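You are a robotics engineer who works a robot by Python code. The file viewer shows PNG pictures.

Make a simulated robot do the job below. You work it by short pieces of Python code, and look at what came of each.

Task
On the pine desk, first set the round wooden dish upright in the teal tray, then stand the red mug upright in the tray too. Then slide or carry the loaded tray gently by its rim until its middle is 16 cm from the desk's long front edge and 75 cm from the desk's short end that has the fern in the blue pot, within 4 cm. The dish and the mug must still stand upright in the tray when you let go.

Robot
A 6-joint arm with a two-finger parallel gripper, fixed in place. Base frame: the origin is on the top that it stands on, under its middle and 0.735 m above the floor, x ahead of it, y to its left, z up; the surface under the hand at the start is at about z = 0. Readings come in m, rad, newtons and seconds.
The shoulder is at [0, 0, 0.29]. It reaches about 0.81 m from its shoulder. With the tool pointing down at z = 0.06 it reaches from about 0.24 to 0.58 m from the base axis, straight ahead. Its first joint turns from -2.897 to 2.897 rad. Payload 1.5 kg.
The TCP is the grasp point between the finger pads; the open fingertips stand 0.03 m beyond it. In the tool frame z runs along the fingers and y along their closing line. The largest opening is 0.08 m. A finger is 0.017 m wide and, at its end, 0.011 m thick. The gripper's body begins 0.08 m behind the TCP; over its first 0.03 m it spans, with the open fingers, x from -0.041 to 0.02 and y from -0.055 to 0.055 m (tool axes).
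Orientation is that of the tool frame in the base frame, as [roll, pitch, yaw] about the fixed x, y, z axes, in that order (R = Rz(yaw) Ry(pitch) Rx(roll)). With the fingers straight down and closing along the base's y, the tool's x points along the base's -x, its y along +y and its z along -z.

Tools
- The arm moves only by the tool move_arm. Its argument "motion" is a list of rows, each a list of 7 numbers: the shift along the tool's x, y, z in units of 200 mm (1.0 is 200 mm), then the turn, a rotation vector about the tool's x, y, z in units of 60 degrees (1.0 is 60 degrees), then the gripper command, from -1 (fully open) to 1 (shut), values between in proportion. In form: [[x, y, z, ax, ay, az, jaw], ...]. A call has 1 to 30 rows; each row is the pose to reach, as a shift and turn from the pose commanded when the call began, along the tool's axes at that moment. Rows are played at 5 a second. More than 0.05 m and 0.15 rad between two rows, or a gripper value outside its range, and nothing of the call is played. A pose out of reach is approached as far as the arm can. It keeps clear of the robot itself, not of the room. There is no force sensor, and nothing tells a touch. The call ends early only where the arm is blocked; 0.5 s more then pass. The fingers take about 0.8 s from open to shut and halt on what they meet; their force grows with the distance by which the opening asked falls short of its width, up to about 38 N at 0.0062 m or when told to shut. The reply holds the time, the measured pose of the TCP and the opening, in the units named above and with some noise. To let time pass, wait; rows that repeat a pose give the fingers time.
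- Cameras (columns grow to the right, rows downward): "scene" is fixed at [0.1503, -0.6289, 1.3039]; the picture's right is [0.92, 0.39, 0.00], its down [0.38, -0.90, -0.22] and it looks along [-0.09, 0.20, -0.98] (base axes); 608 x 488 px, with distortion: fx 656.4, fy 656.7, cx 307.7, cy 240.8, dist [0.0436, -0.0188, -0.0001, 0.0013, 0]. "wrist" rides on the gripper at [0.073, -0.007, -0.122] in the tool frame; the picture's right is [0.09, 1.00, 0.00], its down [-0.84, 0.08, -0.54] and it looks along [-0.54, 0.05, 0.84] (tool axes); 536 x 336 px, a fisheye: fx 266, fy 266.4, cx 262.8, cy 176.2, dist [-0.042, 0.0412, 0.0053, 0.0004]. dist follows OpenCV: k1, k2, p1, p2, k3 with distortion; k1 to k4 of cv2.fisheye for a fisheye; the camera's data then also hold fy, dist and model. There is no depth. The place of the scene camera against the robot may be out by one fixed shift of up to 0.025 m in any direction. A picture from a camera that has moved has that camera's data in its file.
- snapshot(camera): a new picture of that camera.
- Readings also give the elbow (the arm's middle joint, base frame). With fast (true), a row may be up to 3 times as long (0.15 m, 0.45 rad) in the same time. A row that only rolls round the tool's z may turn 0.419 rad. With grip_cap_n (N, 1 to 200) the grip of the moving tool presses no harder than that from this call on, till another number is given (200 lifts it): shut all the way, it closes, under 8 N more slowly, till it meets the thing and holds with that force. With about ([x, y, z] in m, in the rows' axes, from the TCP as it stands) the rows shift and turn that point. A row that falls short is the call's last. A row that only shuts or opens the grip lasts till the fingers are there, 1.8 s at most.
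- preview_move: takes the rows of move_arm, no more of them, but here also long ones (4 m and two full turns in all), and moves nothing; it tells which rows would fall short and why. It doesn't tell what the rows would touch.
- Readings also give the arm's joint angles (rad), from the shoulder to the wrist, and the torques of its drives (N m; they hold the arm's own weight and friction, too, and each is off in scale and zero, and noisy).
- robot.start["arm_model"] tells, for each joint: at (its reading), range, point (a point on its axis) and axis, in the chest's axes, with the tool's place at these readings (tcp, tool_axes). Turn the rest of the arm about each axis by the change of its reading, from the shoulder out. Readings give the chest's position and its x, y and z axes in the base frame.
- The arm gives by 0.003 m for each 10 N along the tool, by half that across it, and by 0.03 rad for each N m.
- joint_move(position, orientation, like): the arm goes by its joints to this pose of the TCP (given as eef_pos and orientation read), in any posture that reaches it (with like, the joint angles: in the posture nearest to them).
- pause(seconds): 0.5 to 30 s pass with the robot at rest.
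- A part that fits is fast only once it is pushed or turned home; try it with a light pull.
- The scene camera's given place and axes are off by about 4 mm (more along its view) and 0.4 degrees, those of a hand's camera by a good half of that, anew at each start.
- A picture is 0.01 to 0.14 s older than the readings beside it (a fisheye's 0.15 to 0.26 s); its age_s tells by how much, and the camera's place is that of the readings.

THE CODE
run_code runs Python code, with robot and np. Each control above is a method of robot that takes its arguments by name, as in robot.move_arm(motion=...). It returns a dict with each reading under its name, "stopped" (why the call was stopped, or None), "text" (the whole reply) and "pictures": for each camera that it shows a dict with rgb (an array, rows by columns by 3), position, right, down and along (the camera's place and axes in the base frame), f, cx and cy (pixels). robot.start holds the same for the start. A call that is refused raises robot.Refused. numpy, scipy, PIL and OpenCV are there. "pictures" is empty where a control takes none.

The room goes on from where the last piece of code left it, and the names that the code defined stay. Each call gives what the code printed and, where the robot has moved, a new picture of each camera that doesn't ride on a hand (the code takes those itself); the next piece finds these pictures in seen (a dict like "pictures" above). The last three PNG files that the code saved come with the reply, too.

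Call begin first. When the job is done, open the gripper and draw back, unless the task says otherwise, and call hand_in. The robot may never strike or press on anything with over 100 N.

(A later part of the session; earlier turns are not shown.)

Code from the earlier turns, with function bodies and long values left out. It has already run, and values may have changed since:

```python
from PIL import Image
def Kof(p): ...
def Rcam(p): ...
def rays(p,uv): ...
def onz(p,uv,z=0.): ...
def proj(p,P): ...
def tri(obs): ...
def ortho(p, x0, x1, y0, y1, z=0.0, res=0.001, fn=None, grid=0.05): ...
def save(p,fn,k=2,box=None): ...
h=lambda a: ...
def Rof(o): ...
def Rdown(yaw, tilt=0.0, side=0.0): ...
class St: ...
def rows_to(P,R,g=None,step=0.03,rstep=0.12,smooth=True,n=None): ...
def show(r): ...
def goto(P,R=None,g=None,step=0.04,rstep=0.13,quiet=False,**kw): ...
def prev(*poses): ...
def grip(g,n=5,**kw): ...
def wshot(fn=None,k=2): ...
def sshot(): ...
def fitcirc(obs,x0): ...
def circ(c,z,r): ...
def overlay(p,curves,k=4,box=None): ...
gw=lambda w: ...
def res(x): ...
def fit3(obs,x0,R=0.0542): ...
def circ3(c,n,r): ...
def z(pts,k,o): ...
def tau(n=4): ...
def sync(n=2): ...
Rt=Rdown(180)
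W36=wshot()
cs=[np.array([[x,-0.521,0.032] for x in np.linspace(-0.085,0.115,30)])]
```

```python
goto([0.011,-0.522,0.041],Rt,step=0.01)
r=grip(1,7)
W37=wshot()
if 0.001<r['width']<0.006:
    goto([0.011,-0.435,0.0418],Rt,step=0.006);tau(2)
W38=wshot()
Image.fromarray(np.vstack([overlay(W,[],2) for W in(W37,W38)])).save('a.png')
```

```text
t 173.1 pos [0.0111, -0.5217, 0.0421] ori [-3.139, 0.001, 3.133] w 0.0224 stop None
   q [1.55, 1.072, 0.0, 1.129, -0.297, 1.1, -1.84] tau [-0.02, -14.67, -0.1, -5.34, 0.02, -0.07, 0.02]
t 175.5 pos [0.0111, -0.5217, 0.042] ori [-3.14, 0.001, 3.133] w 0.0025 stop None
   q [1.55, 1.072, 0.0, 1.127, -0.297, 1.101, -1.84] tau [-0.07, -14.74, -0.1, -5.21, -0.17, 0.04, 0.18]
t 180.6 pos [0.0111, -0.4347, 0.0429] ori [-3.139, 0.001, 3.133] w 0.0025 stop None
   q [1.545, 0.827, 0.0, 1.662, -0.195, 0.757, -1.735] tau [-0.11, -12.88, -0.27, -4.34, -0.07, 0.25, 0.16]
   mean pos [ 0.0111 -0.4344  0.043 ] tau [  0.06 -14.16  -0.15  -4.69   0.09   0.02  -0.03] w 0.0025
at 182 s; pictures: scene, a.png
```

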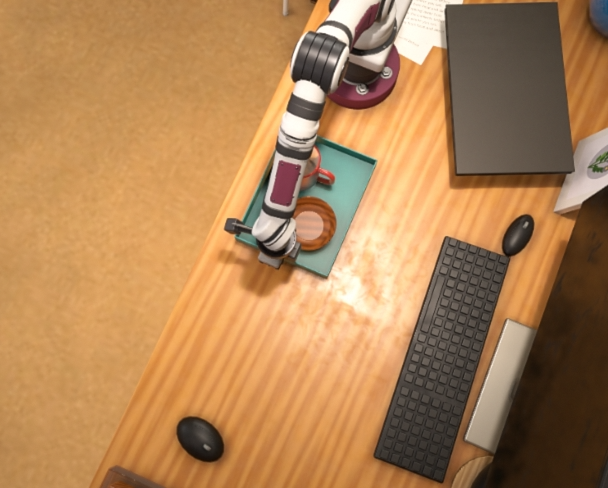

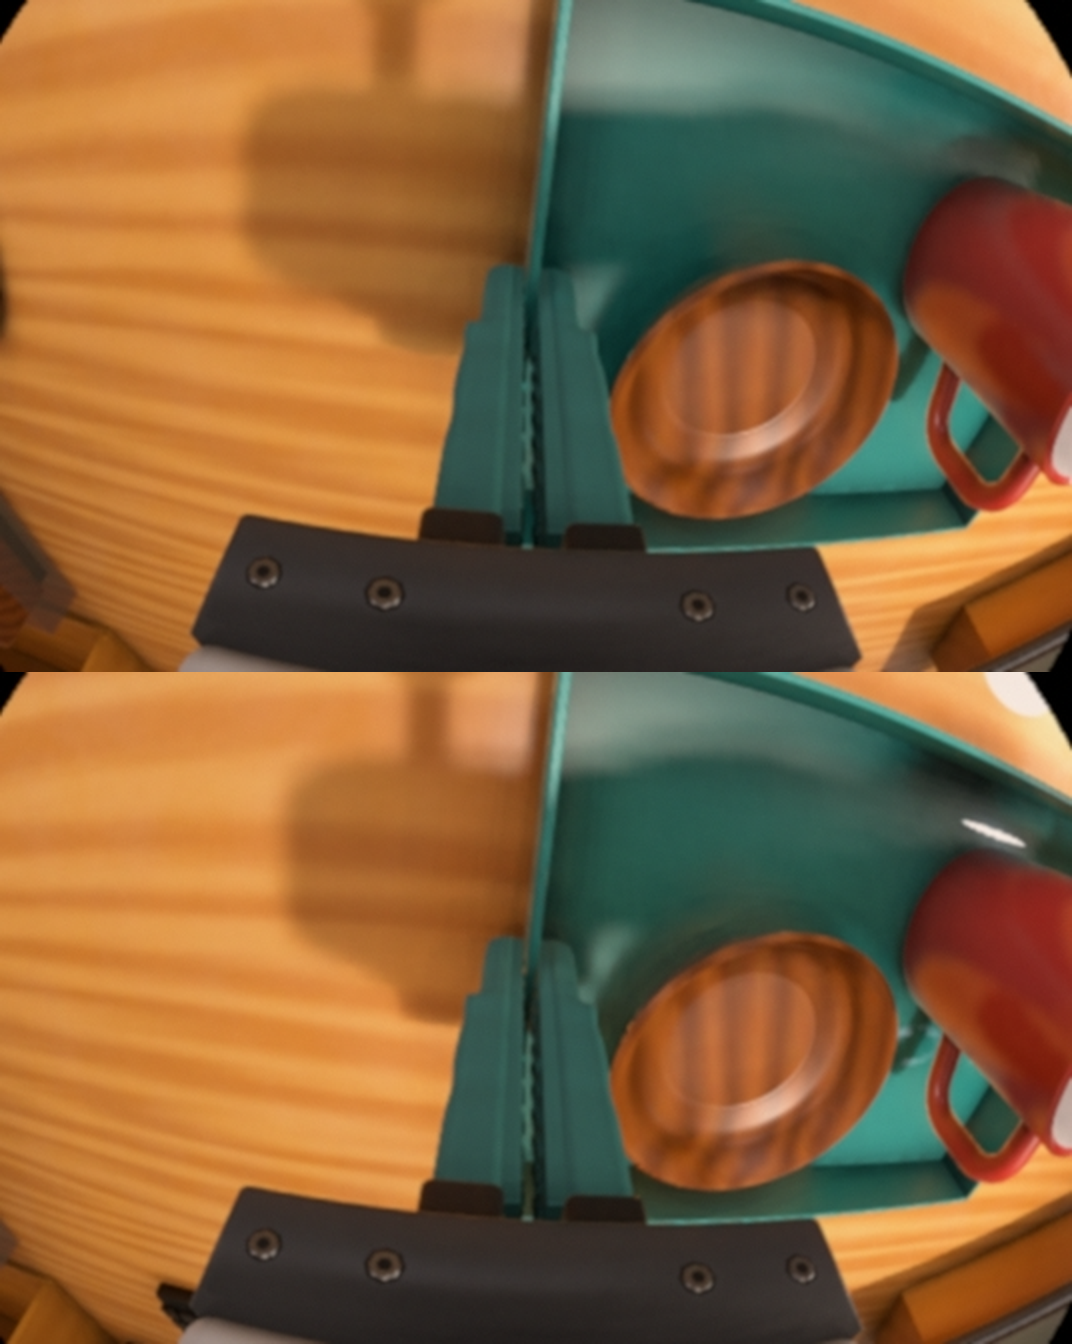

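```python
goto([0.011,-0.435,0.0408],Rt,step=0.003,quiet=True)
grip(gw(0.022),5)
goto([0.011,-0.435,0.17],Rt,step=0.02)
goto([-0.06,-0.34,0.30],Rdown(180,10),g=-1)
W39=wshot('w.png')
goto([-0.17,-0.34,0.34],Rt)
S2=sshot()
ortho(W39,-0.2,0.25,-0.6,0.05,0.032,0.0006,'o.png')
save(S2,'s.png',2)
```

```text
t 183.9 pos [0.0111, -0.4344, 0.0428] ori [-3.14, 0.001, 3.133] w 0.0227 stop None
   q [1.545, 0.827, 0.0, 1.662, -0.195, 0.757, -1.735] tau [0.08, -12.51, -0.21, -4.29, 0.0, 0.04, -0.03]
t 186.3 pos [0.0107, -0.4353, 0.1716] ori [-3.14, 0.001, 3.133] w 0.0227 stop None
   q [1.545, 0.565, 0.0, 1.599, -0.312, 1.147, -1.852] tau [0.12, -11.19, -0.23, -5.81, -0.01, 0.06, -0.04]
t 188.2 pos [-0.0591, -0.3403, 0.2994] ori [-3.137, -0.17, 3.14] w 0.0797 stop None
   q [1.634, 0.117, 0.0, 1.785, -0.602, 1.457, -1.993] tau [-0.27, -7.49, -0.03, -6.12, -0.25, 0.0, 0.01]
t 190.0 pos [-0.1696, -0.3383, 0.3423] ori [-3.136, 0.005, 3.139] w 0.0797 stop None
   q [2.04, 0.225, 0.0, 1.485, -0.518, 1.714, -2.562] tau [-0.22, -9.36, 0.06, -5.73, -0.05, -0.05, 0.02]
at 190 s; pictures: scene, w.png, o.png, s.png
```

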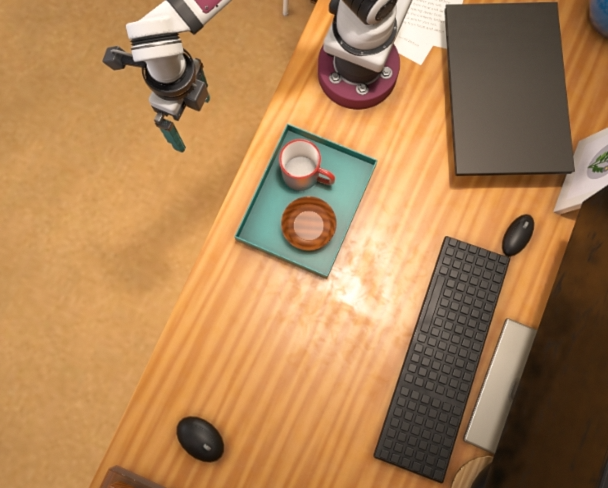

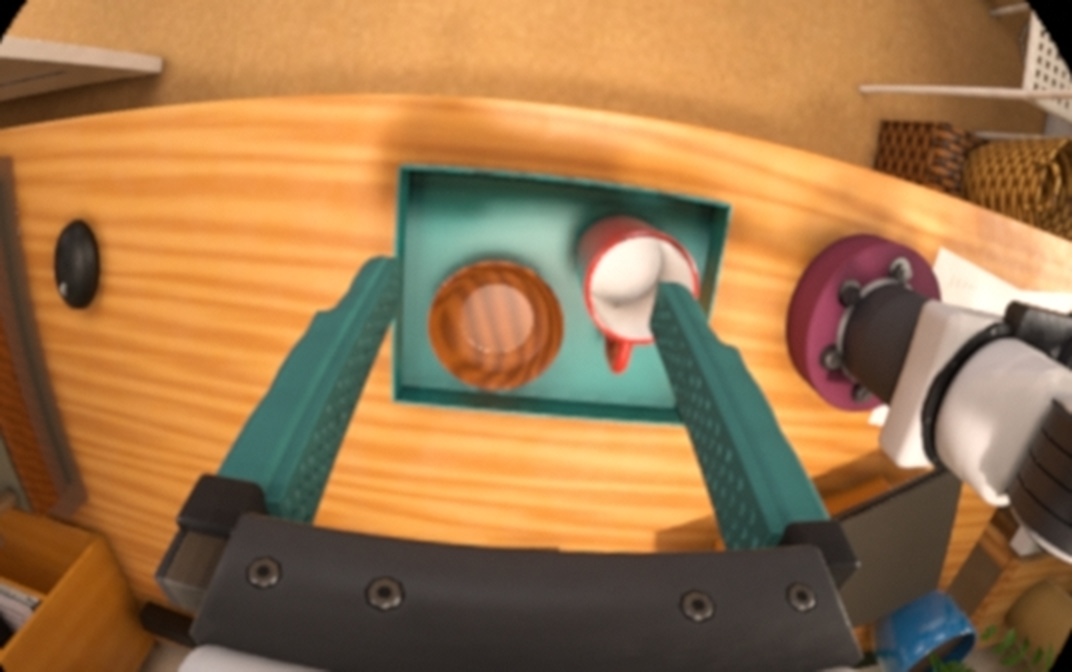

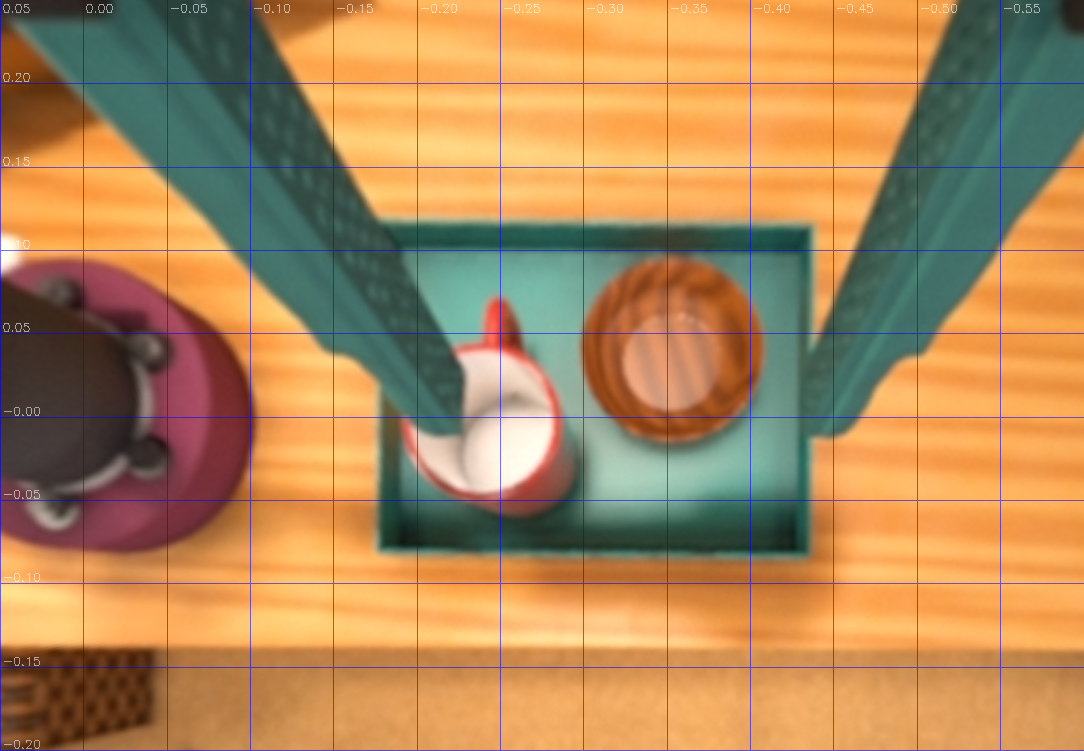

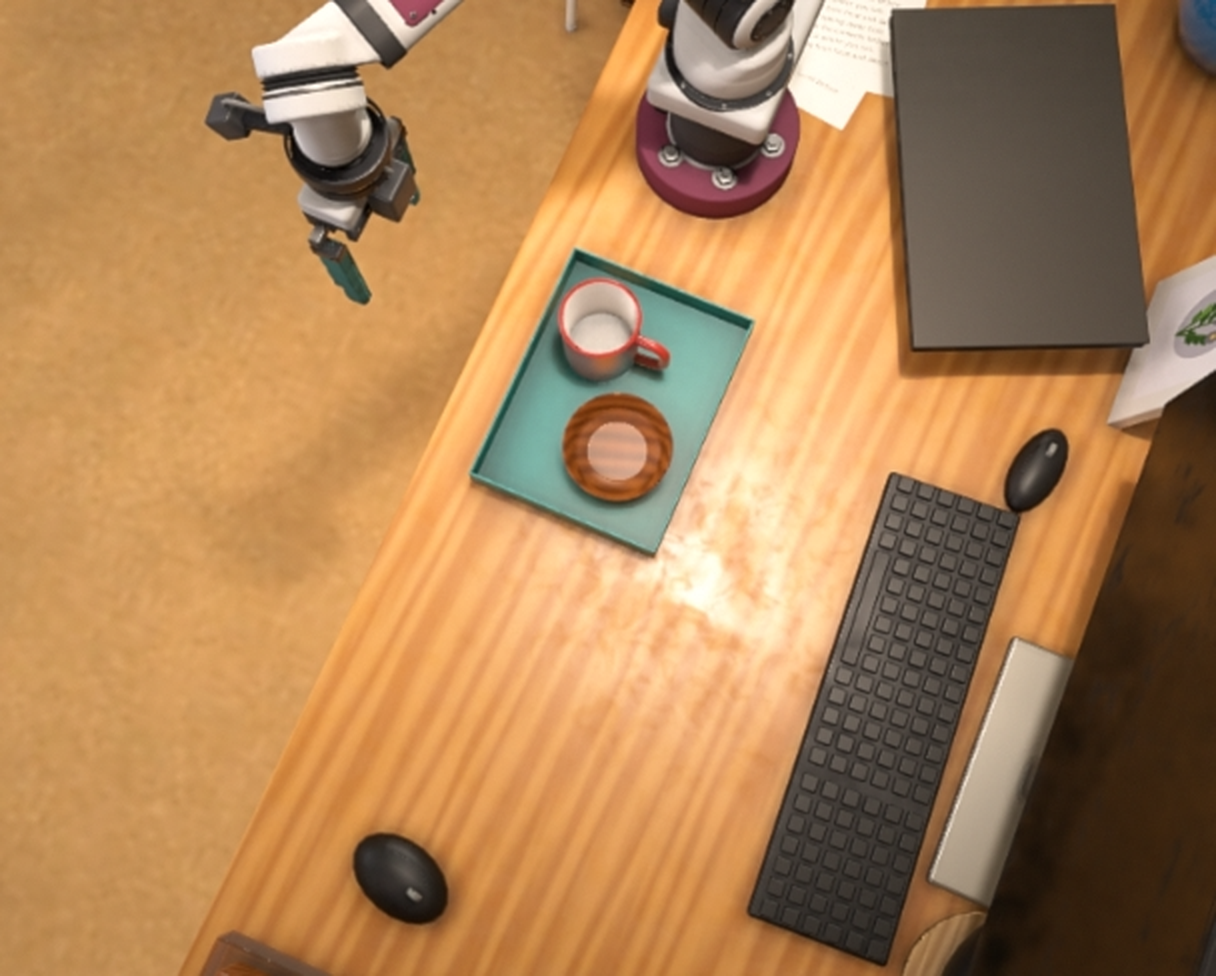

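```python
C=onz(W39,h([[399,165],[731,204],[393,402]]),0.032);m=(C[1]+C[2])/2
E=onz(W39,h([[200,102],[400,94],[600,110],[800,150]]))
print('wrist mid',m,'edge',E[:,0],'front',m[0]-E[:,0].mean(),'end',0.444-m[1])
C=onz(S2,h([[575,249],[754,320],[655,555],[470,476]]),0.032);m=C.mean(0)
print('scene mid',m,'front',m[0]+0.154,'end',0.444-(m[1]-0.0195))
```

```text
wrist mid [ 0.0173174  -0.30680112  0.032     ] edge [-0.14268701 -0.14169422 -0.14052335 -0.14000965] front 0.15854595649663927 end 0.7508011233100056
scene mid [ 0.00265866 -0.28528682  0.032     ] front 0.1566586588506975 end 0.7487868232793211
at 190 s; pictures: none, as the robot has not moved
```

Request:
hand_in()

```text
Handed in.
```

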